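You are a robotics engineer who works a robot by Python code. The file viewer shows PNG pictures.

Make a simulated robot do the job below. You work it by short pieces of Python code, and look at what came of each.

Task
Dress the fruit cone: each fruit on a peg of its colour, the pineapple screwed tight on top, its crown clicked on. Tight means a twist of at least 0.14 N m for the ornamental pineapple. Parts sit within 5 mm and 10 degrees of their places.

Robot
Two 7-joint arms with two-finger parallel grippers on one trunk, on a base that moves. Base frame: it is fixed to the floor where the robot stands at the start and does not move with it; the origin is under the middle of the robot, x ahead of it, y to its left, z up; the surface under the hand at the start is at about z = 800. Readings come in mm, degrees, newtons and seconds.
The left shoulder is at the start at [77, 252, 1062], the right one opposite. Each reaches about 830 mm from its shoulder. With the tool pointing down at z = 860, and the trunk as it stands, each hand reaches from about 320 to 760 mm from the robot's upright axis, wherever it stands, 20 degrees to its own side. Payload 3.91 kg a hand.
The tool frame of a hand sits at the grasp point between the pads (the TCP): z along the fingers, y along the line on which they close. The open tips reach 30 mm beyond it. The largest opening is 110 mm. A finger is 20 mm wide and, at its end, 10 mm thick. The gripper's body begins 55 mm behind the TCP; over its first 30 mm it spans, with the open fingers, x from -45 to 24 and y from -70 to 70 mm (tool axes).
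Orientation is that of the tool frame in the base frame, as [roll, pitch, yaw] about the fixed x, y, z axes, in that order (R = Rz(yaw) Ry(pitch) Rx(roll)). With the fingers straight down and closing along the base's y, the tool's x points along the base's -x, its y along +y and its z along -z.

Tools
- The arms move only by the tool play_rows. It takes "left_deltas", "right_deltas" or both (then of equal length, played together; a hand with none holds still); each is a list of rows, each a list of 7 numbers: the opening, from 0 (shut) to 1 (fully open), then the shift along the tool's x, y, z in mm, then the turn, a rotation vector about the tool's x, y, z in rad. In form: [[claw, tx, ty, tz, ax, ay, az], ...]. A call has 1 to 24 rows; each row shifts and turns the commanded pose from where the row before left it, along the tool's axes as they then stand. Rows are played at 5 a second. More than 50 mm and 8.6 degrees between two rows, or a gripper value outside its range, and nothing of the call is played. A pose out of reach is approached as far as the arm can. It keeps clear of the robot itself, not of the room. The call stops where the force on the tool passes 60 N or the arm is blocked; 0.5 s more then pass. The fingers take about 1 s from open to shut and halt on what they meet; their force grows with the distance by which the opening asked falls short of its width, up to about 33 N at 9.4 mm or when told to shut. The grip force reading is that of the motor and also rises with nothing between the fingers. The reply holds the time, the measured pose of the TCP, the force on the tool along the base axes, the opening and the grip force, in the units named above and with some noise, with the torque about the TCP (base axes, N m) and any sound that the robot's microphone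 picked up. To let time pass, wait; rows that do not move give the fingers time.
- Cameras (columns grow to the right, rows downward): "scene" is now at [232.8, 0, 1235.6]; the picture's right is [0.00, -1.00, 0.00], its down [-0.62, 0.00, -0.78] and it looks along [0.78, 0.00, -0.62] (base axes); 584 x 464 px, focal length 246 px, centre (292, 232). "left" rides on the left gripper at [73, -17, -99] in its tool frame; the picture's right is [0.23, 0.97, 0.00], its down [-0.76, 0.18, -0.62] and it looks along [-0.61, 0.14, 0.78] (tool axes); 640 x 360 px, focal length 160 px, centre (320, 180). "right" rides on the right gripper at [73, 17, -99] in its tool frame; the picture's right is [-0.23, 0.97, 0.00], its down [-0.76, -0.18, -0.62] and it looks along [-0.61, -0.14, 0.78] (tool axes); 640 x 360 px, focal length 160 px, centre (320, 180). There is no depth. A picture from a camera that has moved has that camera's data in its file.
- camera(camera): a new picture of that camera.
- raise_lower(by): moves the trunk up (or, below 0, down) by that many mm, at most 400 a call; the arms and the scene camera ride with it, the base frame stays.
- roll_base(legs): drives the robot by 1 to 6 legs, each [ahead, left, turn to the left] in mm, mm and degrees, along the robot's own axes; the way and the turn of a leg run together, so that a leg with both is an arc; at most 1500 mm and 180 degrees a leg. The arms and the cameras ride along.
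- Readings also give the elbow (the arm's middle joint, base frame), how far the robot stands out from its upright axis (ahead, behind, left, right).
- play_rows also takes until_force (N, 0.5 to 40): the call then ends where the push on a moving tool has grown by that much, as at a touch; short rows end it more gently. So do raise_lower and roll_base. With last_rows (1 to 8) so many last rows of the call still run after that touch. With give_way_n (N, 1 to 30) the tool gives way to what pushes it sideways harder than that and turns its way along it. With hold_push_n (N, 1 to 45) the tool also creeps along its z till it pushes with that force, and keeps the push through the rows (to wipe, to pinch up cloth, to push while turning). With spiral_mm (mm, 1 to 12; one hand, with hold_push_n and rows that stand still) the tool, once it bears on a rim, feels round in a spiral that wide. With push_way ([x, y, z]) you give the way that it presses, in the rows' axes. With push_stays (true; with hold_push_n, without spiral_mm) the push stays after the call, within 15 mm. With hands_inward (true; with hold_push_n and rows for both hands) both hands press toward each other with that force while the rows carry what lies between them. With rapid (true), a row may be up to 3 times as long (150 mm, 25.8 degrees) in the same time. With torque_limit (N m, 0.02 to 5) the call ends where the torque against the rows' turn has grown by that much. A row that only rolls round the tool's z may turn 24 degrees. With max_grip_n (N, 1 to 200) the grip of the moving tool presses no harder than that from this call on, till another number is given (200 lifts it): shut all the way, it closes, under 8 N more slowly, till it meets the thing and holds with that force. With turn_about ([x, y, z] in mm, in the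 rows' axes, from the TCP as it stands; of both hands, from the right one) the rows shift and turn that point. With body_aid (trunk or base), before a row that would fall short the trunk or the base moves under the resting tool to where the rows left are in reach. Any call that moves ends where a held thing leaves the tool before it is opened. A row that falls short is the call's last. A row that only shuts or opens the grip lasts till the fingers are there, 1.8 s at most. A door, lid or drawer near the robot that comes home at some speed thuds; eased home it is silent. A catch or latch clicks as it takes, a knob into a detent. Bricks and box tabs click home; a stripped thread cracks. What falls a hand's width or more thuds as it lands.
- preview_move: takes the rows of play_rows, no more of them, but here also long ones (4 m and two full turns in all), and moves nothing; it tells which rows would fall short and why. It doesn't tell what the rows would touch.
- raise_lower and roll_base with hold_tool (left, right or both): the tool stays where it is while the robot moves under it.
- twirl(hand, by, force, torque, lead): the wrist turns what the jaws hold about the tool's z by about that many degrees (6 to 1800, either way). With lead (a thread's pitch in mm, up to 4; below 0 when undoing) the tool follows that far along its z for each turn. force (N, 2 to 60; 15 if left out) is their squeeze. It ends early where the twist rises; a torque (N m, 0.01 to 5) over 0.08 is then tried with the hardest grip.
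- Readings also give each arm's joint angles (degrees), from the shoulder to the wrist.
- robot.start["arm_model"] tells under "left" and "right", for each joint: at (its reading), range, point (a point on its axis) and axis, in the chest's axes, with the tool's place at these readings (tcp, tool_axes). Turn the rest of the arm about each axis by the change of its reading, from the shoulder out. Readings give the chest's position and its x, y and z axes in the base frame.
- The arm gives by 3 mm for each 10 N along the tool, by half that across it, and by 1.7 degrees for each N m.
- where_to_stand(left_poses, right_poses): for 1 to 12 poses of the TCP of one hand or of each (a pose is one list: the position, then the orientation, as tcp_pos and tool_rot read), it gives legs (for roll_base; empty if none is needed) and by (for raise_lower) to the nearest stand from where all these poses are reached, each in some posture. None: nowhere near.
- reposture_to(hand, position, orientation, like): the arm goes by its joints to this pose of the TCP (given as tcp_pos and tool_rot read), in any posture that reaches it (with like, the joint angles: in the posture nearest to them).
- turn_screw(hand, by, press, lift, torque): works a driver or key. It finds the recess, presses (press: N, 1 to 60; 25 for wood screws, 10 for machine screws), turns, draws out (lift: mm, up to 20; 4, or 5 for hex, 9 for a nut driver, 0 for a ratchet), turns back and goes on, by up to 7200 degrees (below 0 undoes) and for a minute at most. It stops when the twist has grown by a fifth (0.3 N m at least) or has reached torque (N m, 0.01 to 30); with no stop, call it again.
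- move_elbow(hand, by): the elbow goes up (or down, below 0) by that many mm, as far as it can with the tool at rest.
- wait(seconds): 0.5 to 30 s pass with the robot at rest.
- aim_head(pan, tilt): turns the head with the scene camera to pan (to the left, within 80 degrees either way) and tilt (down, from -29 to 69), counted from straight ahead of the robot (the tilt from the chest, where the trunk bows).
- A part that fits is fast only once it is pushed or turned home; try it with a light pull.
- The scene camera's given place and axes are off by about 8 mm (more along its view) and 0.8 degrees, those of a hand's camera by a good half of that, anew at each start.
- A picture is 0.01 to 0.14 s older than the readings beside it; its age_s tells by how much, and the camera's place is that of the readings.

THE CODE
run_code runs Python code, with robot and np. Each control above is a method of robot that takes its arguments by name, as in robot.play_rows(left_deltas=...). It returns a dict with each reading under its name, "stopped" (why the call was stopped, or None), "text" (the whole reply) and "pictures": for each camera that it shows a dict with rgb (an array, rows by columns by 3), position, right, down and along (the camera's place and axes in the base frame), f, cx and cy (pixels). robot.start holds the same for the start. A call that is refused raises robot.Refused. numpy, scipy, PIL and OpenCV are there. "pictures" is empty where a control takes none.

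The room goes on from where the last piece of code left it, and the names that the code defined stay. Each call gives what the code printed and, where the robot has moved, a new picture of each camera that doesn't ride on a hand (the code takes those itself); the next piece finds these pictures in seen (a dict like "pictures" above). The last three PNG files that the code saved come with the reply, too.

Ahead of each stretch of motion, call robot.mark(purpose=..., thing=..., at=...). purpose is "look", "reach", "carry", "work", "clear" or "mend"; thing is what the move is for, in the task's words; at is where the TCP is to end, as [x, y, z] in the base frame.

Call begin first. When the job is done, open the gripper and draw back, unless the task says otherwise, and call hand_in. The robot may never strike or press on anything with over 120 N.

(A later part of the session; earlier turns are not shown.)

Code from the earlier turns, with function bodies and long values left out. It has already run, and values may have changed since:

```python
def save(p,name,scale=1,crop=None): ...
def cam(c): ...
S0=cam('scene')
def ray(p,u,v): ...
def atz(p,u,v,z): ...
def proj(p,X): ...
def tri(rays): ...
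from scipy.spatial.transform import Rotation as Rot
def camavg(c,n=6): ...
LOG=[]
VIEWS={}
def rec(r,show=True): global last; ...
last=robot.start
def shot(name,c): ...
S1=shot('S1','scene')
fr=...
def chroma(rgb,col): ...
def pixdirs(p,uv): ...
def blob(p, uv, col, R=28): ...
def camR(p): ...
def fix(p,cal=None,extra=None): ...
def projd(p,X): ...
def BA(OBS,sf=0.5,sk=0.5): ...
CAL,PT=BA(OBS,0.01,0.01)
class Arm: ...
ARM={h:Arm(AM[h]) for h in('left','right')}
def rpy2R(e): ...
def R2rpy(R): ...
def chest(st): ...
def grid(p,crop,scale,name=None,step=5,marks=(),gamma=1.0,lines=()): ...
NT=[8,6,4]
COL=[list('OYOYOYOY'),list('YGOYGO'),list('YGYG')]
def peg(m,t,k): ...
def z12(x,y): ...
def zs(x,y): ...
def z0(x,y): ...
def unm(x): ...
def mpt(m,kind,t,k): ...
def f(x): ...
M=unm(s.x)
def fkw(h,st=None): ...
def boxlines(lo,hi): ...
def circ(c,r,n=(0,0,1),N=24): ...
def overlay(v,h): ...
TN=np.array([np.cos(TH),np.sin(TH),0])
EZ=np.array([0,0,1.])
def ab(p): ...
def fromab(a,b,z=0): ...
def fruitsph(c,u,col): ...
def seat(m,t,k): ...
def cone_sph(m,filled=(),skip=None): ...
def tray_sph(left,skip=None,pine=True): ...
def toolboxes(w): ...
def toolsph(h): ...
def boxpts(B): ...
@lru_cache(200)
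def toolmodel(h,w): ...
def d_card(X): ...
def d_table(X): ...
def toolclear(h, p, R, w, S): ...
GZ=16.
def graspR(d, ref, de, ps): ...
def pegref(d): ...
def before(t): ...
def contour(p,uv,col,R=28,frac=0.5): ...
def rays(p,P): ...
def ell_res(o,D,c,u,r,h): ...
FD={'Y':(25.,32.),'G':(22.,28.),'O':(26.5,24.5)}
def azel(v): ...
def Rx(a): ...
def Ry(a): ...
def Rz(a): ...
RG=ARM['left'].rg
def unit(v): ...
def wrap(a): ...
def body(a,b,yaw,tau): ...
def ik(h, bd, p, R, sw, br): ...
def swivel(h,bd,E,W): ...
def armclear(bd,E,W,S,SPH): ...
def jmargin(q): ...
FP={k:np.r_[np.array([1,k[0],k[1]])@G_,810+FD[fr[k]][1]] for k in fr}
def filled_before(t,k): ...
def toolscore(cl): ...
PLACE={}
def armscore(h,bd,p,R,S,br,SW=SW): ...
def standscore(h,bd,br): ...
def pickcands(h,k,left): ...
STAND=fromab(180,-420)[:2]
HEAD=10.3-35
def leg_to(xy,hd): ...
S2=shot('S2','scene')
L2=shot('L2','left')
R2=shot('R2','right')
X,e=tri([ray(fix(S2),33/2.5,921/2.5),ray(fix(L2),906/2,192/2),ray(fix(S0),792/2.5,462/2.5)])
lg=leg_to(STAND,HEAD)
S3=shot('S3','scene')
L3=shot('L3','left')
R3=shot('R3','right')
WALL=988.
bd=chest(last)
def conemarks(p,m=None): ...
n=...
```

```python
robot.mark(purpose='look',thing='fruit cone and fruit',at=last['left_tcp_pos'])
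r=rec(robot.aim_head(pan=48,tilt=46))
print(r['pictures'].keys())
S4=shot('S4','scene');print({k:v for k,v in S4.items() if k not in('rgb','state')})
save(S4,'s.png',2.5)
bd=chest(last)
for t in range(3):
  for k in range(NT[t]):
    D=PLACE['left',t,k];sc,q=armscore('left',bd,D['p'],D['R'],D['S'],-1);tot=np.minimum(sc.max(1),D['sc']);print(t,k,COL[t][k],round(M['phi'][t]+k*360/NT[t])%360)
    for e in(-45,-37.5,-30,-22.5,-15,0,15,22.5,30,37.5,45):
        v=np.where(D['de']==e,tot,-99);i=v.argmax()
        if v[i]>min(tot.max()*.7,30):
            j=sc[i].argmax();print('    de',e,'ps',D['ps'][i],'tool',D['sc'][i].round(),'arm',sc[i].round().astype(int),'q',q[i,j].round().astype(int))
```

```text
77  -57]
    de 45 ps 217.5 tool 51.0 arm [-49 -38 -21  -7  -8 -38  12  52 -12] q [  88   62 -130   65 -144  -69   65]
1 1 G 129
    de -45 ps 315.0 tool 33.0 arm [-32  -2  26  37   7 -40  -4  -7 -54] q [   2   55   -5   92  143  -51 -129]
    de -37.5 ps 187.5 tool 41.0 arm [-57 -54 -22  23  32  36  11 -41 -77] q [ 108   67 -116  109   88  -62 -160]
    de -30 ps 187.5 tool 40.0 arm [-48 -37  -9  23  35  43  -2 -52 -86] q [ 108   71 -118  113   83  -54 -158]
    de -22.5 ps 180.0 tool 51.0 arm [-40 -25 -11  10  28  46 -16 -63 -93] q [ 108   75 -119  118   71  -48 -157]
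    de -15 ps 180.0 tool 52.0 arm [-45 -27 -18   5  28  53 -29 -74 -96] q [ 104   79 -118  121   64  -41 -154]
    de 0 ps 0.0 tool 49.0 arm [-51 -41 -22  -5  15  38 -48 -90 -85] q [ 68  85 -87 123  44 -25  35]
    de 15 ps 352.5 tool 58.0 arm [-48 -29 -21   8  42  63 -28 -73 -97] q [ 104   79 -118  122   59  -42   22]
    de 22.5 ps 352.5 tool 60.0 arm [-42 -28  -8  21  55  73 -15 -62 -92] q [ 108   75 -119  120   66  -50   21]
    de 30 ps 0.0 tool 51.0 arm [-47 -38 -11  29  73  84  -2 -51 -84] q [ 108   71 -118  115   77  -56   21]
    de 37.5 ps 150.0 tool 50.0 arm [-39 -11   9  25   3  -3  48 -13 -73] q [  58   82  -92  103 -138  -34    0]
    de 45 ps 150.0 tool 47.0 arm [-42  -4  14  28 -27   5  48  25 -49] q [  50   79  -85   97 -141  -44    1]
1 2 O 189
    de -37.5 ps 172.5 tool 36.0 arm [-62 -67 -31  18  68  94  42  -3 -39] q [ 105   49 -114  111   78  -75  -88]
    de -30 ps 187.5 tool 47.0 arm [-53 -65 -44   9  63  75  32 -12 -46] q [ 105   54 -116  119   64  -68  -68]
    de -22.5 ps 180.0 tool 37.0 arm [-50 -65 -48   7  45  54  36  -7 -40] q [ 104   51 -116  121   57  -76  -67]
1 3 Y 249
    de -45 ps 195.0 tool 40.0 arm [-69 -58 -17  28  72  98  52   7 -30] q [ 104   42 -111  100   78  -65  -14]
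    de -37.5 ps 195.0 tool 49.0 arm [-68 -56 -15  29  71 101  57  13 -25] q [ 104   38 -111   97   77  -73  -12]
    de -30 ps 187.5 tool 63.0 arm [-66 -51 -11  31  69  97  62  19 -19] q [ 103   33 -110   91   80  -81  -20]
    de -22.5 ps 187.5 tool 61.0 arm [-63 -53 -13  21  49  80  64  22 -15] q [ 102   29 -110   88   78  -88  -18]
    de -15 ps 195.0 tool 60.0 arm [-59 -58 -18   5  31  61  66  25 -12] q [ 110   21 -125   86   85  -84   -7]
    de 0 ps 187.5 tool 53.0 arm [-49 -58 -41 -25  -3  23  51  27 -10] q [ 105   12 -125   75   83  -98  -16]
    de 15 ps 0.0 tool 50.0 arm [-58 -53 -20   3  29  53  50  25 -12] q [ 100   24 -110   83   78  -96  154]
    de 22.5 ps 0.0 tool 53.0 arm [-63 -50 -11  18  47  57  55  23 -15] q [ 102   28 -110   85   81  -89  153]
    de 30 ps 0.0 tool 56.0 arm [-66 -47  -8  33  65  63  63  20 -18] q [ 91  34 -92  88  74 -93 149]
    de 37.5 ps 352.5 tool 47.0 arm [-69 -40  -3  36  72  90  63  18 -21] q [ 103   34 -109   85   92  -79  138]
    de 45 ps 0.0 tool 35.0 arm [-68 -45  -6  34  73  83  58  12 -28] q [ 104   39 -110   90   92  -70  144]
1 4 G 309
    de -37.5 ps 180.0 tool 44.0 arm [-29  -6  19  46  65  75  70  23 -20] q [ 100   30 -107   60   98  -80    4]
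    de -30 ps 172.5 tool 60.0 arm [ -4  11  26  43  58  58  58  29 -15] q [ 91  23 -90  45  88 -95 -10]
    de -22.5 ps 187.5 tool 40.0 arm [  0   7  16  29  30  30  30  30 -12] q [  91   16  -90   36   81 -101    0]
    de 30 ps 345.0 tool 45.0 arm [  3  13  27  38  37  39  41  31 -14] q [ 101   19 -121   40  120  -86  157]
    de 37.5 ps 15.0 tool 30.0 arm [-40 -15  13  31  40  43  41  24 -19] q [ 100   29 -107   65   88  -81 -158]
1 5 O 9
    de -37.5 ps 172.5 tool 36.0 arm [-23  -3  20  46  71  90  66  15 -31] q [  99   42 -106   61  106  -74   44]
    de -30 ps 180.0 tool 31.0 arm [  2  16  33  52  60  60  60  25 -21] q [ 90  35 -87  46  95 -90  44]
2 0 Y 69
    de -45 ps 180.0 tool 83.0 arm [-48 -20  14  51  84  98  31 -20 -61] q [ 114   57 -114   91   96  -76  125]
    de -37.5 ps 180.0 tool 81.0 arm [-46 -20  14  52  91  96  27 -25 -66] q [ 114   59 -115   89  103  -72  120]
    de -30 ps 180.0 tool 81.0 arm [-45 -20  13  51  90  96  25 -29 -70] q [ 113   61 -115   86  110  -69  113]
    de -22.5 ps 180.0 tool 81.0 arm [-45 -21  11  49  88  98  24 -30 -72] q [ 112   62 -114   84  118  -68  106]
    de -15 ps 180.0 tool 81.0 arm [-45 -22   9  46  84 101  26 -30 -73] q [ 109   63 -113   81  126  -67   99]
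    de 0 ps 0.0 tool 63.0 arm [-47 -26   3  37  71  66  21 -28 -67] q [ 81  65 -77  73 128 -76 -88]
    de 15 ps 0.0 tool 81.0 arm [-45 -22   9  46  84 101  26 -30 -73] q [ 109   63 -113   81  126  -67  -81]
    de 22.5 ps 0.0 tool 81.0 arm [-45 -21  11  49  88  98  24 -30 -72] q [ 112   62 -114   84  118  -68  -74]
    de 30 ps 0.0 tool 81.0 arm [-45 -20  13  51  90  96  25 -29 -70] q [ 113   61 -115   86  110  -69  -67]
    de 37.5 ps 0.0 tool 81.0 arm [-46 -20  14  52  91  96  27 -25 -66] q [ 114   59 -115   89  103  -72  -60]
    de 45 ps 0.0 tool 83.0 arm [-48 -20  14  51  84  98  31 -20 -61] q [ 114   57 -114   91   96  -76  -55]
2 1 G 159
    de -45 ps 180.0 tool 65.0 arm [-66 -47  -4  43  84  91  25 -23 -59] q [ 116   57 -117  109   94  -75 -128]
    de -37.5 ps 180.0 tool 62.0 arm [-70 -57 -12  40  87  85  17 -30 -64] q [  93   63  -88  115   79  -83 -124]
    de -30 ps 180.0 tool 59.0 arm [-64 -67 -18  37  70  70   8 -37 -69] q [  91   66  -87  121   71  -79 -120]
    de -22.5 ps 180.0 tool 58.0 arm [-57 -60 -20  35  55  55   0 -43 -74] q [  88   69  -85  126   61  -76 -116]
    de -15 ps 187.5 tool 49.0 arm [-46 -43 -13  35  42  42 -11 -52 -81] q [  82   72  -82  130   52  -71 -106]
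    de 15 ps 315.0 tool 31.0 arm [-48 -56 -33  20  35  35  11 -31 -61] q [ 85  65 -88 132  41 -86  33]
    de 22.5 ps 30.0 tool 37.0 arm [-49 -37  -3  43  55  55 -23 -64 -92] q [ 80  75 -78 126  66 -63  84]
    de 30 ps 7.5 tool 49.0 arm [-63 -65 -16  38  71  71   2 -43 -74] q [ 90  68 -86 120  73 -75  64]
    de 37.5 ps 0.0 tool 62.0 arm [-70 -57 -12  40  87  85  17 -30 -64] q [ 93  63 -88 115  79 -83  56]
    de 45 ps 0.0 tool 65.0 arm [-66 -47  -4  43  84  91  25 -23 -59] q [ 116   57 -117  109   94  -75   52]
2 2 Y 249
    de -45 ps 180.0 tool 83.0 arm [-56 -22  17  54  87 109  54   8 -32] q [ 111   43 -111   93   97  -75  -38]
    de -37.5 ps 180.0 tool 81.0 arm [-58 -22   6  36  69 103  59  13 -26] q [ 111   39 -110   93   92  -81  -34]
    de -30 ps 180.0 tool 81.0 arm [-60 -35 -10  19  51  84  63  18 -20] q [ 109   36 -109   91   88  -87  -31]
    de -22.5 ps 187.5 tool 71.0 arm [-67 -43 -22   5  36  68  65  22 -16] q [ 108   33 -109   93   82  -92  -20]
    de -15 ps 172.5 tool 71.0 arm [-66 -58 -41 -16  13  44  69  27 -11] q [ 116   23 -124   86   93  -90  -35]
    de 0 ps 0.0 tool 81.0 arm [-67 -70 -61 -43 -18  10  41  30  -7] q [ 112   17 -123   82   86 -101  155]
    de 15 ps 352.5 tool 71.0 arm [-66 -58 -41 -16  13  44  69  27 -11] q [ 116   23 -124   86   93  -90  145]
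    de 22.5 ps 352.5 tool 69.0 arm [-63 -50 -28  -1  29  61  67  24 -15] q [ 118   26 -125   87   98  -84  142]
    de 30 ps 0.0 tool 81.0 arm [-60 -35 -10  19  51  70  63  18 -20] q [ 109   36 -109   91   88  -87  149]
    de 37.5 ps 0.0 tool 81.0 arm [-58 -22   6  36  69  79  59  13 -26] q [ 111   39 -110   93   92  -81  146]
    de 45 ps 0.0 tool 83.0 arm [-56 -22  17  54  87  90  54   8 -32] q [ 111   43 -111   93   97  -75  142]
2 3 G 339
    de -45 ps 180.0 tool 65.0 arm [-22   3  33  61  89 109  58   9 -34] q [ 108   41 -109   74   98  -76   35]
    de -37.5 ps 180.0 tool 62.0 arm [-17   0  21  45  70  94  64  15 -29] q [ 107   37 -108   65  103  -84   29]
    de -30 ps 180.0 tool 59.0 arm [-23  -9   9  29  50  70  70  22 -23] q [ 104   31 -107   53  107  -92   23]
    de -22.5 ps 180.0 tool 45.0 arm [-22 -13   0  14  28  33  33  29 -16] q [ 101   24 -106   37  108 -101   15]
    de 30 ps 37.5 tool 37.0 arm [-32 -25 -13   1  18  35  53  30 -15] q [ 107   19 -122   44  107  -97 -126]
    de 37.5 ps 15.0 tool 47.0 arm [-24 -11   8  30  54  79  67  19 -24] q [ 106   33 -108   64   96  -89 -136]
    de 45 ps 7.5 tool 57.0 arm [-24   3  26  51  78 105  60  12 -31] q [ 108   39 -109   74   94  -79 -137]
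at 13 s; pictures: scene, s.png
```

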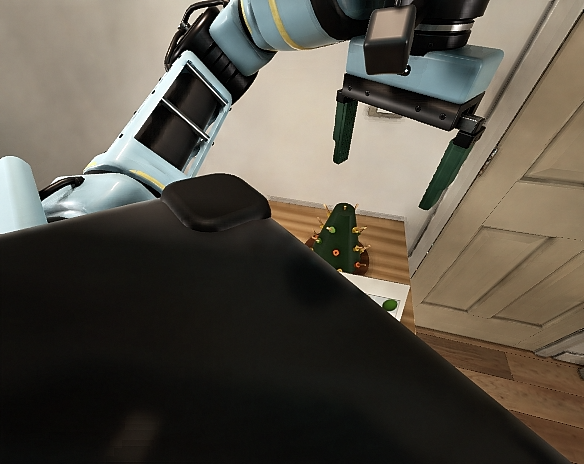

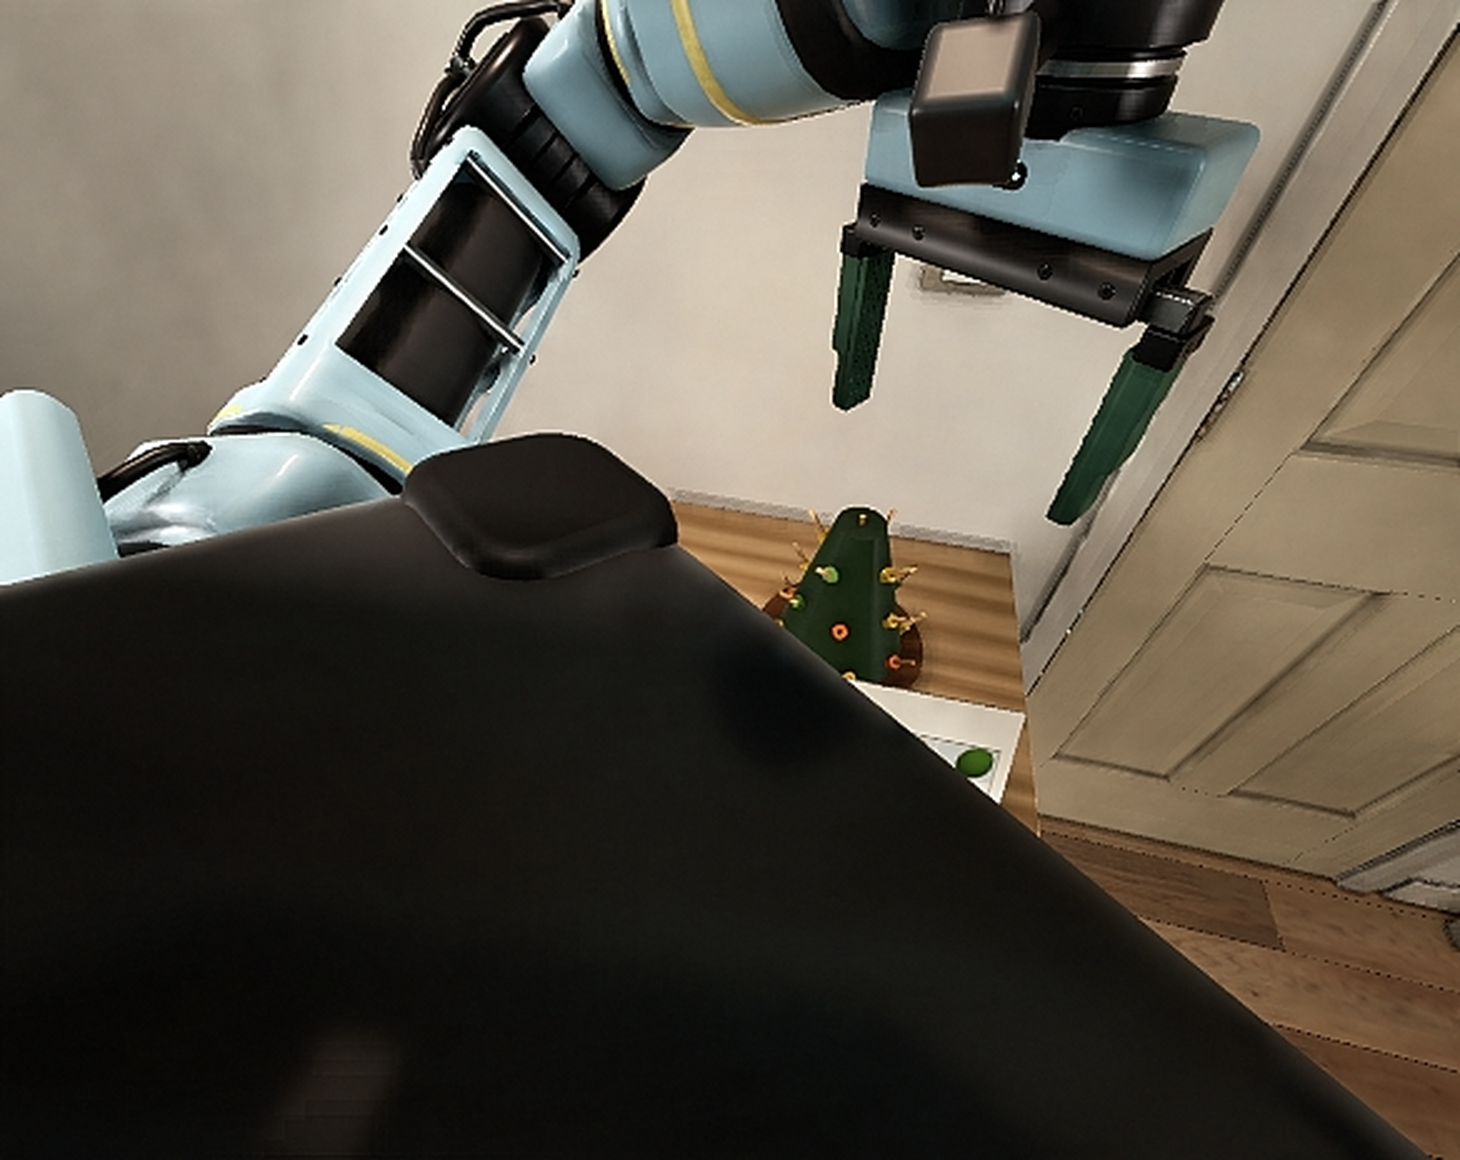

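```python
print({k:v for k,v in S4.items() if k not in('rgb','state')})
robot.mark(purpose='look',thing='fruit cone',at=last['left_tcp_pos'])
r=rec(robot.aim_head(pan=0,tilt=38.6),False)
S5=shot('S5','scene');print({k:v for k,v in S5.items() if k not in('rgb','state')})
def options(t,k,es=(-45,-37.5,-30,-22.5,-15,0,15,22.5,30,37.5,45),fr_=.7):
    D=PLACE['left',t,k];sc,q=armscore('left',bd,D['p'],D['R'],D['S'],-1);tot=np.minimum(sc.max(1),D['sc']);print(t,k,COL[t][k],round(M['phi'][t]+k*360/NT[t])%360)
    for e in es:
        v=np.where(D['de']==e,tot,-99);i=v.argmax()
        if v[i]>min(tot.max()*fr_,30):
            j=4;print('  de',e,'ps',D['ps'][i],'tool',int(D['sc'][i]),'arm',*sc[i][1:8].round().astype(int),'q',*q[i,j].round().astype(int))
for k in range(8): options(0,k)
```

```text
{'position': array([ 350.6, -346.1, 1417.4]), 'right': array([ 0.39, -0.92,  0.  ]), 'down': array([-0.66, -0.28, -0.7 ]), 'along': array([ 0.64,  0.27, -0.72]), 'f': 246.1, 'cx': 292.0, 'cy': 232.0, 'age_s': 0.04, 'cam': 'scene'}
{'position': array([ 355.3, -420. , 1428.8]), 'right': array([-0.42, -0.91,  0.  ]), 'down': array([-0.57,  0.26, -0.78]), 'along': array([ 0.71, -0.33, -0.63]), 'f': 246.1, 'cx': 292.0, 'cy': 232.0, 'age_s': 0.028, 'cam': 'scene'}
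0 0 O 69
  de -30 ps 202.5 tool 38 arm -37 -14 12 40 68 75 19 q 76 51 -79 61 98 -82 118
  de -22.5 ps 195.0 tool 47 arm -47 -22 6 35 65 74 15 q 73 55 -75 64 103 -76 109
  de -15 ps 187.5 tool 52 arm -53 -29 0 30 59 76 17 q 69 57 -72 64 109 -73 97
  de 0 ps 0.0 tool 50 arm -50 -31 -8 17 40 26 -22 q 65 55 -68 54 125 -76 -104
  de 15 ps 0.0 tool 58 arm -58 -32 -1 30 60 76 14 q 68 58 -71 67 109 -70 -89
  de 22.5 ps 345.0 tool 47 arm -65 -36 0 35 68 63 -1 q 66 62 -70 77 98 -64 -93
  de 30 ps 352.5 tool 32 arm -68 -36 1 38 73 58 -3 q 70 61 -73 79 90 -67 -78
0 1 Y 114
  de -30 ps 315.0 tool 40 arm -1 18 32 41 2 -40 -7 q 17 64 -28 81 145 -55 -137
  de -22.5 ps 315.0 tool 37 arm 3 27 44 51 23 -47 -9 q 12 66 -23 88 136 -46 -128
  de -15 ps 315.0 tool 35 arm 0 25 35 44 47 -31 -15 q 8 68 -19 95 124 -39 -116
  de 0 ps 135.0 tool 29 arm -10 4 16 30 31 14 -52 q 5 71 -17 106 88 -33 100
  de 15 ps 135.0 tool 35 arm 0 25 35 44 47 -31 -15 q 8 68 -19 95 124 -39 64
  de 22.5 ps 135.0 tool 37 arm 3 27 44 51 23 -47 13 q 12 66 -23 88 136 -46 52
  de 30 ps 135.0 tool 41 arm -1 18 32 41 2 -40 18 q 17 64 -28 81 145 -55 43
  de 37.5 ps 0.0 tool 32 arm -42 -22 10 48 88 28 -30 q 62 68 -69 104 73 -71 -6
0 2 O 159
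  de -37.5 ps 195.0 tool 35 arm -36 -22 2 41 69 27 -27 q 63 66 -75 113 67 -66 -117
  de -30 ps 195.0 tool 50 arm -36 -21 -1 28 52 22 -31 q 59 67 -73 118 56 -63 -110
  de -22.5 ps 210.0 tool 30 arm -41 -33 -24 5 30 17 -38 q 45 70 -62 122 45 -54 -94
  de 22.5 ps 30.0 tool 30 arm -41 -33 -24 5 30 17 -38 q 45 70 -62 122 45 -54 86
  de 30 ps 0.0 tool 36 arm -33 -24 -3 32 49 26 -24 q 66 64 -80 119 52 -71 63
0 3 Y 204
  de -45 ps 210.0 tool 23 arm -49 -48 -15 34 50 33 -14 q 72 59 -86 116 55 -59 -47
  de -37.5 ps 120.0 tool 24 arm -67 -51 -16 12 36 36 19 q 82 25 -97 85 66 -111 -115
  de -30 ps 165.0 tool 19 arm -70 -50 -2 37 43 46 9 q 82 41 -95 105 61 -90 -75
  de 30 ps 0.0 tool 18 arm -67 -55 -5 34 41 44 3 q 81 45 -94 110 57 -84 118
  de 37.5 ps 22.5 tool 23 arm -56 -65 -14 35 44 37 -8 q 76 54 -90 115 53 -69 134
  de 45 ps 15.0 tool 22 arm -61 -60 -9 41 62 40 -7 q 77 54 -89 110 66 -68 119
0 4 O 249
  de -30 ps 202.5 tool 38 arm -68 -41 1 42 62 58 16 q 83 33 -95 91 57 -86 -4
  de -22.5 ps 195.0 tool 47 arm -70 -39 0 38 61 61 20 q 84 28 -95 84 60 -92 -13
  de -15 ps 187.5 tool 52 arm -66 -40 -4 32 55 59 22 q 84 23 -96 77 60 -99 -21
  de 0 ps 0.0 tool 58 arm -54 -48 -18 12 30 31 22 q 82 13 -98 66 54 -109 150
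  de 15 ps 0.0 tool 58 arm -66 -39 -3 31 53 48 23 q 84 22 -96 75 62 -99 151
  de 22.5 ps 345.0 tool 47 arm -63 -31 3 37 52 62 23 q 85 23 -94 72 70 -96 133
  de 30 ps 352.5 tool 32 arm -64 -29 8 40 51 61 21 q 85 28 -93 77 72 -89 140
0 5 Y 294
  de -45 ps 247.5 tool 23 arm -58 -44 -15 14 40 51 23 q 81 16 -96 63 40 -98 64
  de -37.5 ps 240.0 tool 24 arm -53 -32 -5 22 46 57 25 q 83 15 -95 58 49 -97 55
  de -30 ps 232.5 tool 25 arm -39 -20 2 25 46 57 27 q 84 13 -94 50 57 -96 44
  de -22.5 ps 210.0 tool 26 arm -15 -2 13 28 35 35 30 q 85 10 -92 37 68 -95 15
  de 22.5 ps 37.5 tool 25 arm -17 -4 11 26 34 34 29 q 85 9 -93 37 66 -96 -158
  de 30 ps 0.0 tool 30 arm -14 3 21 18 17 21 28 q 86 18 -91 43 80 -89 166
  de 37.5 ps 352.5 tool 26 arm -19 2 11 20 31 41 28 q 86 23 -90 49 86 -83 160
  de 45 ps 345.0 tool 22 arm -19 -4 5 16 23 30 28 q 86 27 -89 51 93 -79 151
0 6 O 339
  de -37.5 ps 195.0 tool 35 arm -7 -2 4 10 17 24 28 q 86 20 -89 35 79 -85 31
0 7 Y 24
  de -45 ps 112.5 tool 23 arm -44 -25 -4 20 43 1 -41 q 69 51 -72 52 129 -60 -25
  de -37.5 ps 127.5 tool 21 arm -30 -11 10 33 56 45 -9 q 75 49 -77 52 117 -65 -4
  de -30 ps 165.0 tool 18 arm -2 13 30 48 49 49 32 q 82 39 -83 42 100 -79 36
at 14 s; pictures: scene
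```

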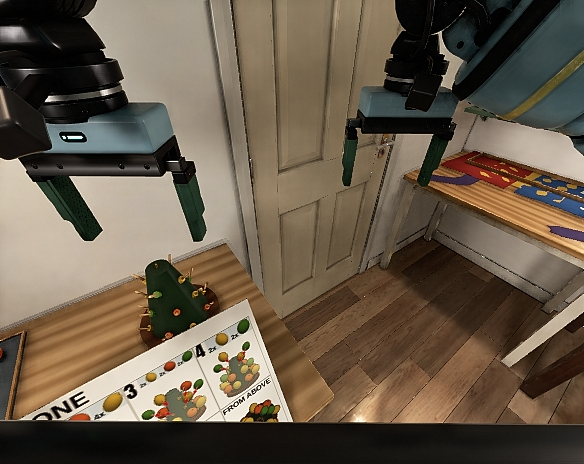

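```python
from scipy.interpolate import BSpline
from scipy.optimize import minimize
def rv(R): return Rot.from_matrix(R).as_rotvec()
def ex(v): return Rot.from_rotvec(v).as_matrix()
def meanR(Rs,w=None):
    U,_,Vt=np.linalg.svd(np.average(Rs,0,w));return U@Vt
STAND_I=3  # first log entry at this stand
def bodypose(st=None):
    L=LOG[STAND_I:] if st is None else [s for s in LOG if np.abs(np.array(s['chest position'])-st['chest position']).max()<4]
    if st is None: L=[s for s in L if np.abs(np.array(s['chest position'])-LOG[-1]['chest position']).max()<4]
    return np.mean([s['chest position'] for s in L],0),meanR([chest(s)[1] for s in L])
def pose(h='left',st=None):
    bdp=bodypose(st);st=st or LOG[-1];c,C=bdp;p,R,P,A=ARM[h].fk(st[h+'_joint angles'])
    return .75*(C@p+c)+.25*np.array(st[h+'_tcp_pos']),meanR([C@R,rpy2R(st[h+'_tool_rot'])])
def curswivel(h='left',st=None):
    st=st or LOG[-1];p,R,P,A=fkw(h,st);return swivel(h,chest(st),P[3],P[5])
def tiltyaw(R):
    b=-R[:,2];ax=np.cross(EZ,b);s=np.linalg.norm(ax);v=ax/max(s,1e-9)*np.arctan2(s,b[2]);x=ex(-v)@R[:,0];return v,np.degrees(np.arctan2(x[1],x[0]))
def fromty(v,yaw): return ex(v)@Rz(np.radians(np.asarray(yaw,float)))@np.diag([1.,-1,-1])
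def sm(s): s=np.clip(s,0,1);return s*s*(3-2*s)
def curve(A,B,ea,eb,x,dyaw,n=60,sr=(.08,.92)):
    (pa,Ra),(pb,Rb)=A,B;a1=pa+ea;b1=pb+eb
    cp=np.array([pa,a1,a1+(b1-a1)/3+x[0:3],a1+(b1-a1)*2/3+x[3:6],b1,pb]);s=np.linspace(0,1,n)
    P=BSpline([0,0,0,0,1/3,2/3,1,1,1,1],cp,3)(s)
    va,ya=tiltyaw(Ra);vb,yb=tiltyaw(Rb);u=np.clip((s-sr[0])/(sr[1]-sr[0]),0,1);u=.5*u+.5*sm(u);bump=4*u*(1-u)
    V=va+(vb-va)*u[:,None]+bump[:,None]*np.r_[x[6:8],0]/200;Y=ya+dyaw*(u+bump*np.tanh(x[8]/100)*.25)
    return P,fromty(V,Y)
def steps(P,R):
    return np.linalg.norm(np.diff(P,axis=0),axis=1),np.degrees(np.linalg.norm(rv(np.swapaxes(R[:-1],1,2)@R[1:]),axis=1))
def heldclear(P,R,held,S):
    X=np.einsum('nij,mj->nmi',R,held[:,:3])+P[:,None]
    d=np.minimum(np.minimum(d_card(X),WALL-X@TN),d_table(X)+2)
    if len(S): d=np.minimum(d,(np.linalg.norm(X[:,:,None]-S[:,:3],axis=-1)-S[:,3]).min(-1))
    return (d-held[:,3]).min(1)
def evalpath(P,R,w,S,held,sws,h='left',br=-1):
    cl=toolclear(h,P,R,w,S);tc=cl.min(1)
    if held is not None: tc=np.minimum(tc,heldclear(P,R,held,S))
    Sb=S[S[:,2]+S[:,3]>960] if len(S) else S
    q,E,W,Sh,cs=ik(h,bd,np.repeat(P[:,None],len(sws),1),np.repeat(R[:,None],len(sws),1),np.tile(np.array(sws,float),(len(P),1)),br)
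    da,ds=armclear(bd,E,W,Sh,Sb)
    return tc,da.min(1),ds.min(1),q,642.8-np.linalg.norm(W-Sh,axis=-1)[:,0]
def plan(A,B,ea,eb,w,S,held=None,sws=(85,),h='left',br=-1,want=35,x0=None,sr=(.08,.92),show=True,dyaw=None):
    va,ya=tiltyaw(A[1]);vb,yb=tiltyaw(B[1]);best=None
    for dy in ([dyaw] if dyaw is not None else (wrap(yb-ya),wrap(yb-ya)-360*np.sign(wrap(yb-ya)))):
        P,R=curve(A,B,ea,eb,np.zeros(9),dy,40,sr);q=evalpath(P,R,w,S,held,sws,h,br)[3][:,0]
        if dyaw is not None or np.abs(np.diff(q[:,6])).max()<150: dyaw=dy;break
    else: print('no way round without passing the wrist stop');dyaw=wrap(yb-ya)
    e0=evalpath(P[[0,-1]],R[[0,-1]],w,S,held,sws,h,br)
    def cost(x):
        P,R=curve(A,B,ea,eb,x,dyaw,36,sr);dp,dr=steps(P,R);tc,da,ds,q,re=evalpath(P,R,w,S,held,sws,h,br)
        L=np.r_[0,np.cumsum(dp)];lim=lambda e,wn,k:np.minimum(wn,np.minimum(e[0]+k*L,e[1]+k*(L[-1]-L)))
        pen=np.maximum(lim(e0[0],want,.3)-tc,0)**2+np.maximum(lim(e0[1],40,.2)-da,0)**2+.3*np.maximum(lim(e0[2],20,.2)-ds,0)**2+np.maximum(lim(e0[4],25,.2)-re,0)**2+2*np.maximum(10-jmargin(q).min((1,2)),0)**2+np.maximum(25-np.abs(q[...,5]).min(1),0)**2
        return np.sqrt(dp**2+(dr*4)**2).sum()+pen.sum()*.5+.002*(x**2).sum()/3
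    starts=[x0] if x0 is not None else [np.array([0,0,z,0,0,z,0,0,0.]) for z in(20,100,200)]
    x=min(starts,key=cost);c=cost(x);rng=np.random.default_rng(0);sg=25.
    for it in range(400):
        y=x+rng.normal(size=9)*sg*(rng.random(9)<.5);cy=cost(y)
        if cy<c: x,c=y,cy;sg=min(sg*1.3,50)
        else: sg=max(sg*.96,3)
    P,R=curve(A,B,ea,eb,x,dyaw,200,sr)
    if show:
        i=np.linspace(0,199,15).astype(int);tc,da,ds,q,re=evalpath(P[i],R[i],w,S,held,sws,h,br);dp,dr=steps(P,R)
        print('len',int(dp.sum()),'turn',int(dr.sum()),'cost',int(c),'| tool',*tc.astype(int),'| arm',*da.astype(int),'| self',int(ds.min()),'reach',int(re.min()),'jm',int(jmargin(q).min()),'q6',int(np.abs(q[...,5]).min()),'ztop',int(P[:,2].max()))
    return P,R
def resample(P,R,vp=45.,vr=7.8,ramp=(2.,3.)):
    dp,dr=steps(P,R);m=np.maximum(dp/vp,dr/vr)+1e-9;L=np.r_[0,np.cumsum(m)]
    N=1
    while True:
        t=np.arange(N)+.5;v=np.minimum(1,np.minimum((t+.3)/ramp[0],(N-t+.1)/ramp[1]))
        if v.sum()>=L[-1]: break
        N+=1
    s=np.cumsum(v)/v.sum()*L[-1];u=np.interp(s,L,np.arange(len(P)));i=np.minimum(u.astype(int),len(P)-2);f=u-i
    return [(P[a]+(P[a+1]-P[a])*b,R[a]@ex(rv(R[a].T@R[a+1])*b)) for a,b in zip(i,f)]
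def torows(A,poses,claws):
    p,R=A;rows=[];claws=np.broadcast_to(claws,len(poses))
    for (pp,RR),c in zip(poses,claws):
        rows.append([float(c),*map(float,R.T@(pp-p)),*map(float,rv(R.T@RR))]);p,R=pp,RR
    return rows
def line(A,B,n=30):
    s=np.linspace(0,1,n);return A[0]+(B[0]-A[0])*s[:,None],A[1]@ex(s[:,None]*rv(A[1].T@B[1]))
def brief(r,h='left'):
    p,R=pose(h);extra={k:v for k,v in r.items() if k not in robot.start and k not in('stops so far',)}
    print('t',r['time'],'p',p.round(1),'F',r[h+'_contact_force'],'T',r[h+'_wrist_torque'],'open',r[h+'_opening'],'grip',r[h+'_grip_force'],'sw',int(curswivel(h)),'q',*np.round(r[h+'_joint angles']).astype(int),'| stop:',r['stopped'],extra or '')
def play(rows,h='left',show=True,**kw):
    r=rec(robot.play_rows(**{h+'_deltas':rows},**kw),False)
    if show: brief(r,h)
    return r
def err(B,h='left'):
    p,R=pose(h);return (p-B[0]).round(1),np.degrees(rv(R@B[1].T)).round(2)
LEFT=set(fr);FILLED=set();bd=bodypose()
def world(skip=None,pegskip=None): return np.r_[tray_sph(LEFT,skip),cone_sph(M,FILLED,pegskip)]
def pickopts(k,de,top=6):
    Y=np.arange(0,360,7.5);R=graspR(EZ,np.array([1.,0,0]),np.full(len(Y),float(de)),Y);S=tray_sph(LEFT,k);w=2*FD[fr[k]][0];c=FP[k]
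    cl=np.min([toolclear('left',c-R[:,:,2]*(GZ+s),R,w+18,S) for s in(0,25)],0);sc,q=armscore('left',bd,c-R[:,:,2]*GZ,R,np.zeros((0,4)),-1,np.array([60.,75,90]))
    for i in range(len(Y)):
        if Y[i]%15==0 and cl[i].min()>4 and sc[i].max()>15: print('  ',k,'yaw',Y[i],'tool',*cl[i].round().astype(int),'arm',*sc[i].round().astype(int),'q',*q[i,1].round().astype(int))
pickopts((4,1),-15)
```

```text
(4, 1) yaw 0.0 tool 13 315 44 6 arm 22 22 22 q 38 65 -19 32 65 -90 159
   (4, 1) yaw 90.0 tool 9 317 117 6 arm 31 31 31 q 17 67 3 36 83 -83 -119
   (4, 1) yaw 105.0 tool 9 308 125 6 arm 52 52 52 q 6 66 13 43 84 -80 -102
   (4, 1) yaw 120.0 tool 9 303 122 6 arm 65 76 76 q -2 65 21 50 83 -76 -84
   (4, 1) yaw 135.0 tool 15 302 123 6 arm 74 90 98 q -9 63 27 57 81 -73 -66
   (4, 1) yaw 150.0 tool 22 292 128 6 arm 81 96 92 q -14 61 31 62 77 -70 -48
   (4, 1) yaw 165.0 tool 14 277 137 6 arm 85 100 88 q -16 60 33 67 73 -67 -29
   (4, 1) yaw 180.0 tool 13 262 149 6 arm 87 99 87 q -18 59 33 71 68 -66 -10
   (4, 1) yaw 195.0 tool 14 243 155 6 arm 87 100 87 q -18 59 33 73 62 -67 9
   (4, 1) yaw 210.0 tool 13 233 141 6 arm 84 101 90 q -17 59 31 75 58 -68 28
   (4, 1) yaw 225.0 tool 20 233 131 6 arm 79 97 94 q -15 60 29 75 54 -71 45
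   (4, 1) yaw 240.0 tool 18 243 124 6 arm 73 92 99 q -12 61 25 74 51 -74 61
   (4, 1) yaw 255.0 tool 10 250 122 6 arm 66 86 99 q -8 62 21 72 50 -77 77
   (4, 1) yaw 270.0 tool 9 260 124 6 arm 57 77 93 q -2 63 16 69 50 -81 91
   (4, 1) yaw 285.0 tool 10 274 122 6 arm 48 68 86 q 4 64 11 65 51 -84 104
   (4, 1) yaw 300.0 tool 9 289 104 6 arm 40 59 77 q 10 65 5 59 53 -86 116
   (4, 1) yaw 315.0 tool 16 301 80 6 arm 32 51 68 q 17 65 -1 53 55 -88 128
   (4, 1) yaw 330.0 tool 22 302 61 6 arm 27 44 60 q 24 65 -7 47 58 -89 139
   (4, 1) yaw 345.0 tool 14 307 48 6 arm 24 39 41 q 31 65 -13 40 61 -90 150
at 14 s; pictures: none, as the robot has not moved
```

```python
def graspPose(k,de,yaw,back=0.,c=None):
    R=graspR(EZ,np.array([1.,0,0]),de,yaw)[0];return (FP[k] if c is None else c)-R[:,2]*(GZ+back),R
A=pose();G=graspPose((4,1),-15,225);B=graspPose((4,1),-15,225,65)
P,R=plan(A,B,np.array([0,20,0.]),-B[1][:,2]*60,90,world(),sws=(60,85))
ps=resample(P,R);print(len(ps));cl=np.linspace(1,72/110,len(ps)+1)[1:]
rows=torows(A,ps,cl);print(robot.preview_move(left_deltas=rows)['text'])
n=90;ps1=resample(P[:n+1],R[:n+1]);print(ps1[-1][0])
robot.mark(purpose='reach',thing='orange',at=G[0].round().tolist())
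r=play(torows(A,ps1,np.linspace(1,.85,len(ps1))));print(err(ps1[-1]),r['chest position'],r['pictures'].keys())
L6=shot('L6','left');S6=shot('S6','scene');print(S6['position'])
save(L6,'l.png',2)
```

```text
len 723 turn 173 cost 3634 | tool 180 163 118 65 53 69 76 100 129 134 104 88 72 46 23 | arm 116 109 90 59 51 41 52 68 86 90 96 101 104 103 97 | self 78 reach 136 jm -14 q6 65 ztop 1281
27
Traceback (most recent call last):
  File "code23", line 6, in <module>
    rows=torows(A,ps,cl);print(robot.preview_move(left_deltas=rows)['text'])
                               ~~~~~~~~~~~~~~~~~~^^^^^^^^^^^^^^^^^^
Refused: the rows must be a list of 1 to 24 entries
at 14 s; pictures: none, as the robot has not moved
```

```python
def plan(A,B,ea,eb,w,S,held=None,sws=(85,),h='left',br=-1,want=35,x0=None,sr=(.08,.92),show=True,dyaw=None,wa=40):
    va,ya=tiltyaw(A[1]);vb,yb=tiltyaw(B[1]);best=None
    for dy in ([dyaw] if dyaw is not None else (wrap(yb-ya),wrap(yb-ya)-360*np.sign(wrap(yb-ya)))):
        P,R=curve(A,B,ea,eb,np.zeros(9),dy,40,sr);q=evalpath(P,R,w,S,held,sws,h,br)[3][:,0]
        if dyaw is not None or np.abs(np.diff(q[:,6])).max()<150: dyaw=dy;break
    else: print('no way round without passing the wrist stop');dyaw=wrap(yb-ya)
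    e0=evalpath(P[[0,-1]],R[[0,-1]],w,S,held,sws,h,br);j0=jmargin(e0[3][:,0]).min(1)
    def cost(x):
        P,R=curve(A,B,ea,eb,x,dyaw,36,sr);dp,dr=steps(P,R);tc,da,ds,q,re=evalpath(P,R,w,S,held,sws,h,br);q=q[:,0]
        L=np.r_[0,np.cumsum(dp)];lim=lambda e,wn,k:np.minimum(wn,np.minimum(e[0]+k*L,e[1]+k*(L[-1]-L)))
        pen=np.maximum(lim(e0[0],want,.25)-tc,0)**2+np.maximum(lim(e0[1],wa,.1)-da,0)**2+.3*np.maximum(lim(e0[2],20,.1)-ds,0)**2+np.maximum(lim(e0[4],25,.1)-re,0)**2+np.maximum(lim(j0,8,.01)-jmargin(q).min(1),0)**2+np.maximum(25-np.abs(q[:,5]),0)**2
        return np.sqrt(dp**2+(dr*4)**2).sum()+pen.sum()*.5+.002*(x**2).sum()/3
    starts=[x0] if x0 is not None else [np.array([0,0,z,0,0,z,0,0,0.]) for z in(20,100,200)]
    x=min(starts,key=cost);c=cost(x);rng=np.random.default_rng(0);sg=25.
    for it in range(500):
        y=x+rng.normal(size=9)*sg*(rng.random(9)<.5);cy=cost(y)
        if cy<c: x,c=y,cy;sg=min(sg*1.3,50)
        else: sg=max(sg*.96,3)
    P,R=curve(A,B,ea,eb,x,dyaw,200,sr)
    if show:
        i=np.linspace(0,199,15).astype(int);tc,da,ds,q,re=evalpath(P[i],R[i],w,S,held,sws,h,br);dp,dr=steps(P,R);q=q[:,0]
        print('len',int(dp.sum()),'turn',int(dr.sum()),'cost',int(c),'| tool',*tc.astype(int),'| arm',*da.astype(int),'| self',int(ds.min()),'reach',int(re.min()),'jm',int(jmargin(q).min()),'q6',int(np.abs(q[...,5]).min()),'ztop',int(P[:,2].max()))
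    return P,R
P,R=plan(A,B,np.array([0,20,0.]),-B[1][:,2]*60,90,world(),sws=(80,62))
ps=resample(P,R);print(len(ps));cl=np.linspace(1,72/110,len(ps)+1)[1:]
rows=torows(A,ps,cl);print(robot.preview_move(left_deltas=rows[:24])['text']);print(P[::20].round())
```

```text
len 691 turn 71 cost 755 | tool 180 174 157 132 109 96 102 121 100 89 94 113 76 47 23 | arm 119 117 110 101 90 80 80 88 85 84 90 99 106 107 100 | self 80 reach 136 jm 1 q6 75 ztop 1281
18
every row is in reach
[[ 600. -345. 1281.]
 [ 606. -314. 1269.]
 [ 621. -262. 1238.]
 [ 640. -200. 1198.]
 [ 659. -136. 1155.]
 [ 677.  -74. 1113.]
 [ 695.  -10. 1074.]
 [ 714.   58. 1036.]
 [ 733.  126.  999.]
 [ 750.  181.  958.]]
at 14 s; pictures: scene
```

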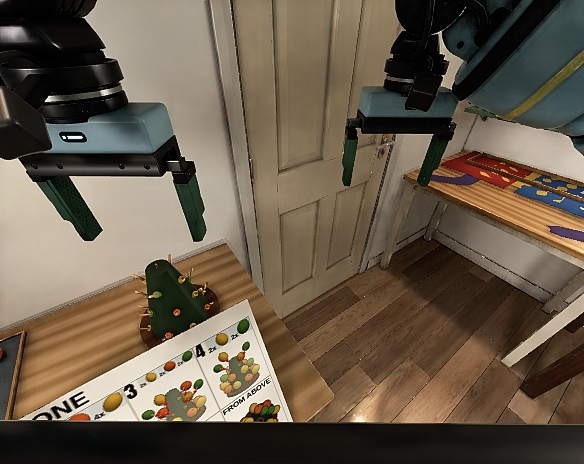

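```python
n=90;ps1=resample(P[:n+1],R[:n+1]);print(ps1[-1][0])
robot.mark(purpose='reach',thing='orange',at=G[0].round().tolist())
r=play(torows(A,ps1,np.linspace(1,.85,len(ps1))));print(err(ps1[-1]),r['chest position'],r['pictures'].keys())
L6=shot('L6','left');S6=shot('S6','scene');print(S6['position'])
save(L6,'l.png',2)
```

```text
[ 668.26 -105.35 1133.99]
t 16.9 p [ 668.2 -105.1 1132.4] F [-0.2, 0.0, -0.2] T [0.03, 0.0, 0.02] open 93.1 grip 0.0 sw 81 q 114 92 -85 135 95 -103 72 | stop: None {"left joints allow a turn about the tool's z of": [240.0, -100.0]}
(array([-0.1,  0.3, -1.5]), array([-0.12,  0.04, -0.13])) [235.1, -364.2, 1246.0] dict_keys([])
[ 354.8 -419.8 1429.4]
at 17 s; pictures: scene, l.png
```

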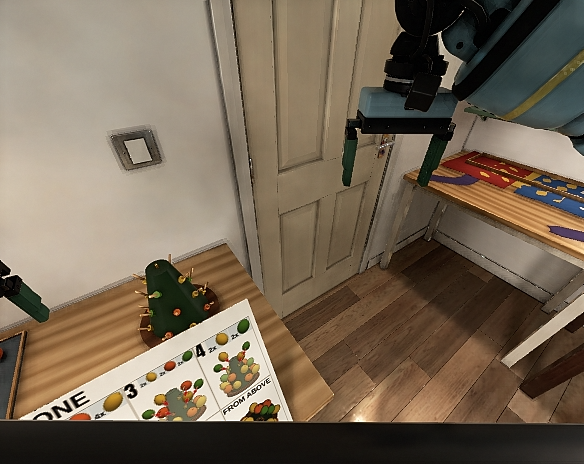

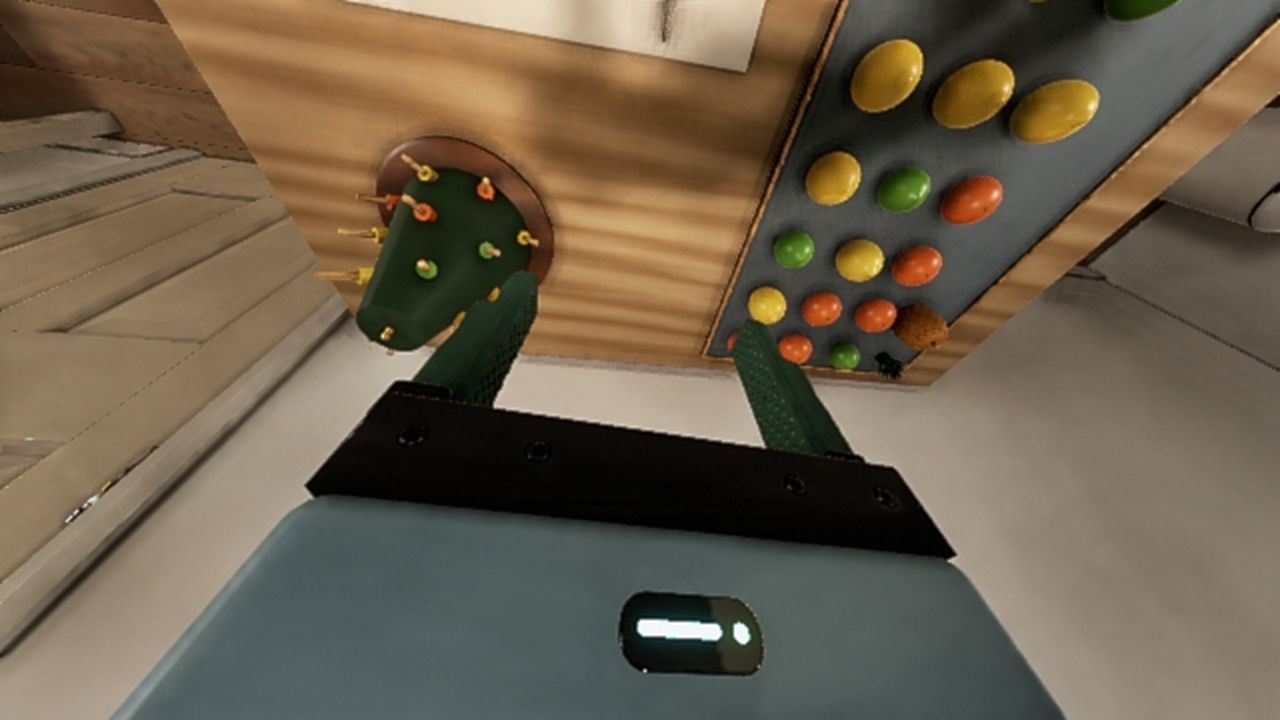

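```python
def simq(q0,poses,h='left',W=np.ones(7),sub=3,kn=0.,qp=None):
    c,C=bd;arm=ARM[h];q=np.array(q0,float);out=[];p0,R0_,_,_=arm.fk(q)
    for pw,Rw in poses:
        pt=C.T@(pw-c);Rt=C.T@Rw;p0,R0_,_,_=arm.fk(q);v=rv(R0_.T@Rt)
        for s in np.r_[np.arange(1,sub+1)/sub,1]:
            p,R,Pj,Aj=arm.fk(q);e=np.r_[(p0+(pt-p0)*s-p)/1000,rv(R0_@ex(v*s)@R.T)*.3]
            J=np.r_[np.cross(Aj,p-Pj).T/1000,Aj.T*.3];w=1/W.copy()
            for it in range(3):
                Jp=(w[:,None]*J.T)@np.linalg.inv((J*w)@J.T+1e-6*np.eye(6));dq=np.degrees(Jp@e)
                if kn: dq+=(np.eye(7)-Jp@J)@(qp-q)*kn/sub
                bad=((q+dq<RG[:,0])|(q+dq>RG[:,1]))&(w>1e-5)
                if not bad.any(): break
                w[bad]=1e-6
            q=np.clip(q+dq,RG[:,0],RG[:,1])
        out.append(q.copy())
    return np.array(out)
def qswivel(q,h='left'):
    c,C=bd;p,R,Pj,Aj=ARM[h].fk(q);return swivel(h,bd,C@Pj[3]+c,C@Pj[5]+c)
q0=LOG[-2]['left_joint angles'];print(last['left_joint angles'])
Q=simq(q0,ps1);print(Q[-1],qswivel(Q[-1]))
Q=simq(q0,ps1,kn=.05,qp=RG.mean(1));print(Q[-1],qswivel(Q[-1]))
A=pose();ps2=resample(P[n:],R[n:]);Q=simq(last['left_joint angles'],ps2);print(Q.round(),[int(qswivel(q)) for q in Q])
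print(robot.preview_move(left_deltas=torows(A,ps2,.7))['text'])
```

```text
[114.4, 92.3, -84.9, 134.9, 95.3, -102.8, 71.6]
[  99.81   92.19  -70.16  134.86   95.68 -102.59   71.87] 81.8857062540442
[  83.08   92.56  -53.84  134.87   95.93 -101.75   71.78] 82.76683293949269
[[ 114.   94.  -86.  135.   93. -102.   71.]
 [ 112.   99.  -88.  133.   89.  -99.   70.]
 [ 110.  104.  -90.  131.   84.  -96.   68.]
 [ 108.  107.  -93.  127.   80.  -92.   67.]
 [ 107.  109.  -96.  123.   77.  -87.   66.]
 [ 106.  111.  -98.  118.   75.  -83.   65.]
 [ 106.  111. -101.  112.   74.  -79.   64.]
 [ 106.  111. -104.  106.   73.  -74.   63.]
 [ 105.  109. -108.   99.   73.  -68.   62.]
 [ 105.  107. -112.   92.   75.  -62.   61.]
 [ 105.  105. -116.   88.   76.  -58.   59.]
 [ 104.  104. -117.   87.   77.  -57.   59.]] [81, 83, 84, 86, 88, 91, 93, 96, 99, 103, 107, 108]
every row is in reach
at 17 s; pictures: scene
```

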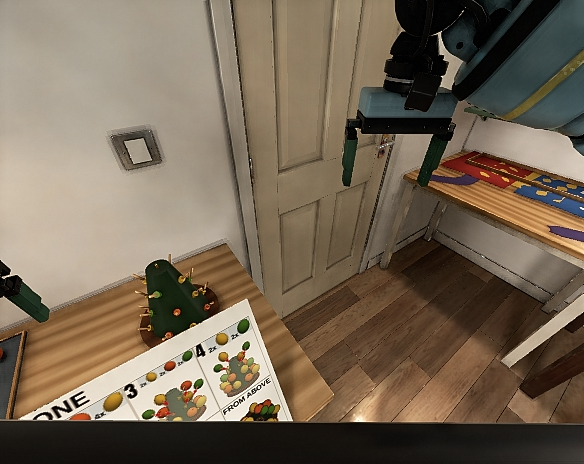

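```python
r=play(torows(A,ps2,np.linspace(.85,74/110,len(ps2))));print(err(ps2[-1]),r['chest position'])
L7=shot('L7','left');S7=shot('S7','scene');print(S7['position'],S7['along'])
p=fix(L7)
grid(L7,(0,0,640,360),2.2,'l.png',20,marks=[(*projd(p,FP[k]),'cyan',str(k)) for k in fr]);
```

```text
t 20.0 p [760.6 206.1 916.2] F [0.3, 0.5, 0.3] T [0.01, 0.01, -0.02] open 74.5 grip 0.1 sw 106 q 109 105 -119 88 75 -58 59 | stop: None {"left joints allow a turn about the tool's z of": [230.0, -110.0]}
(array([-1.2, -1. ,  3.4]), array([-0.05, -0.21, -0.01])) [235.2, -365.4, 1243.8]
[ 356.3 -420.4 1427.9] [ 0.71 -0.33 -0.63]
at 20 s; pictures: scene, l.png
```

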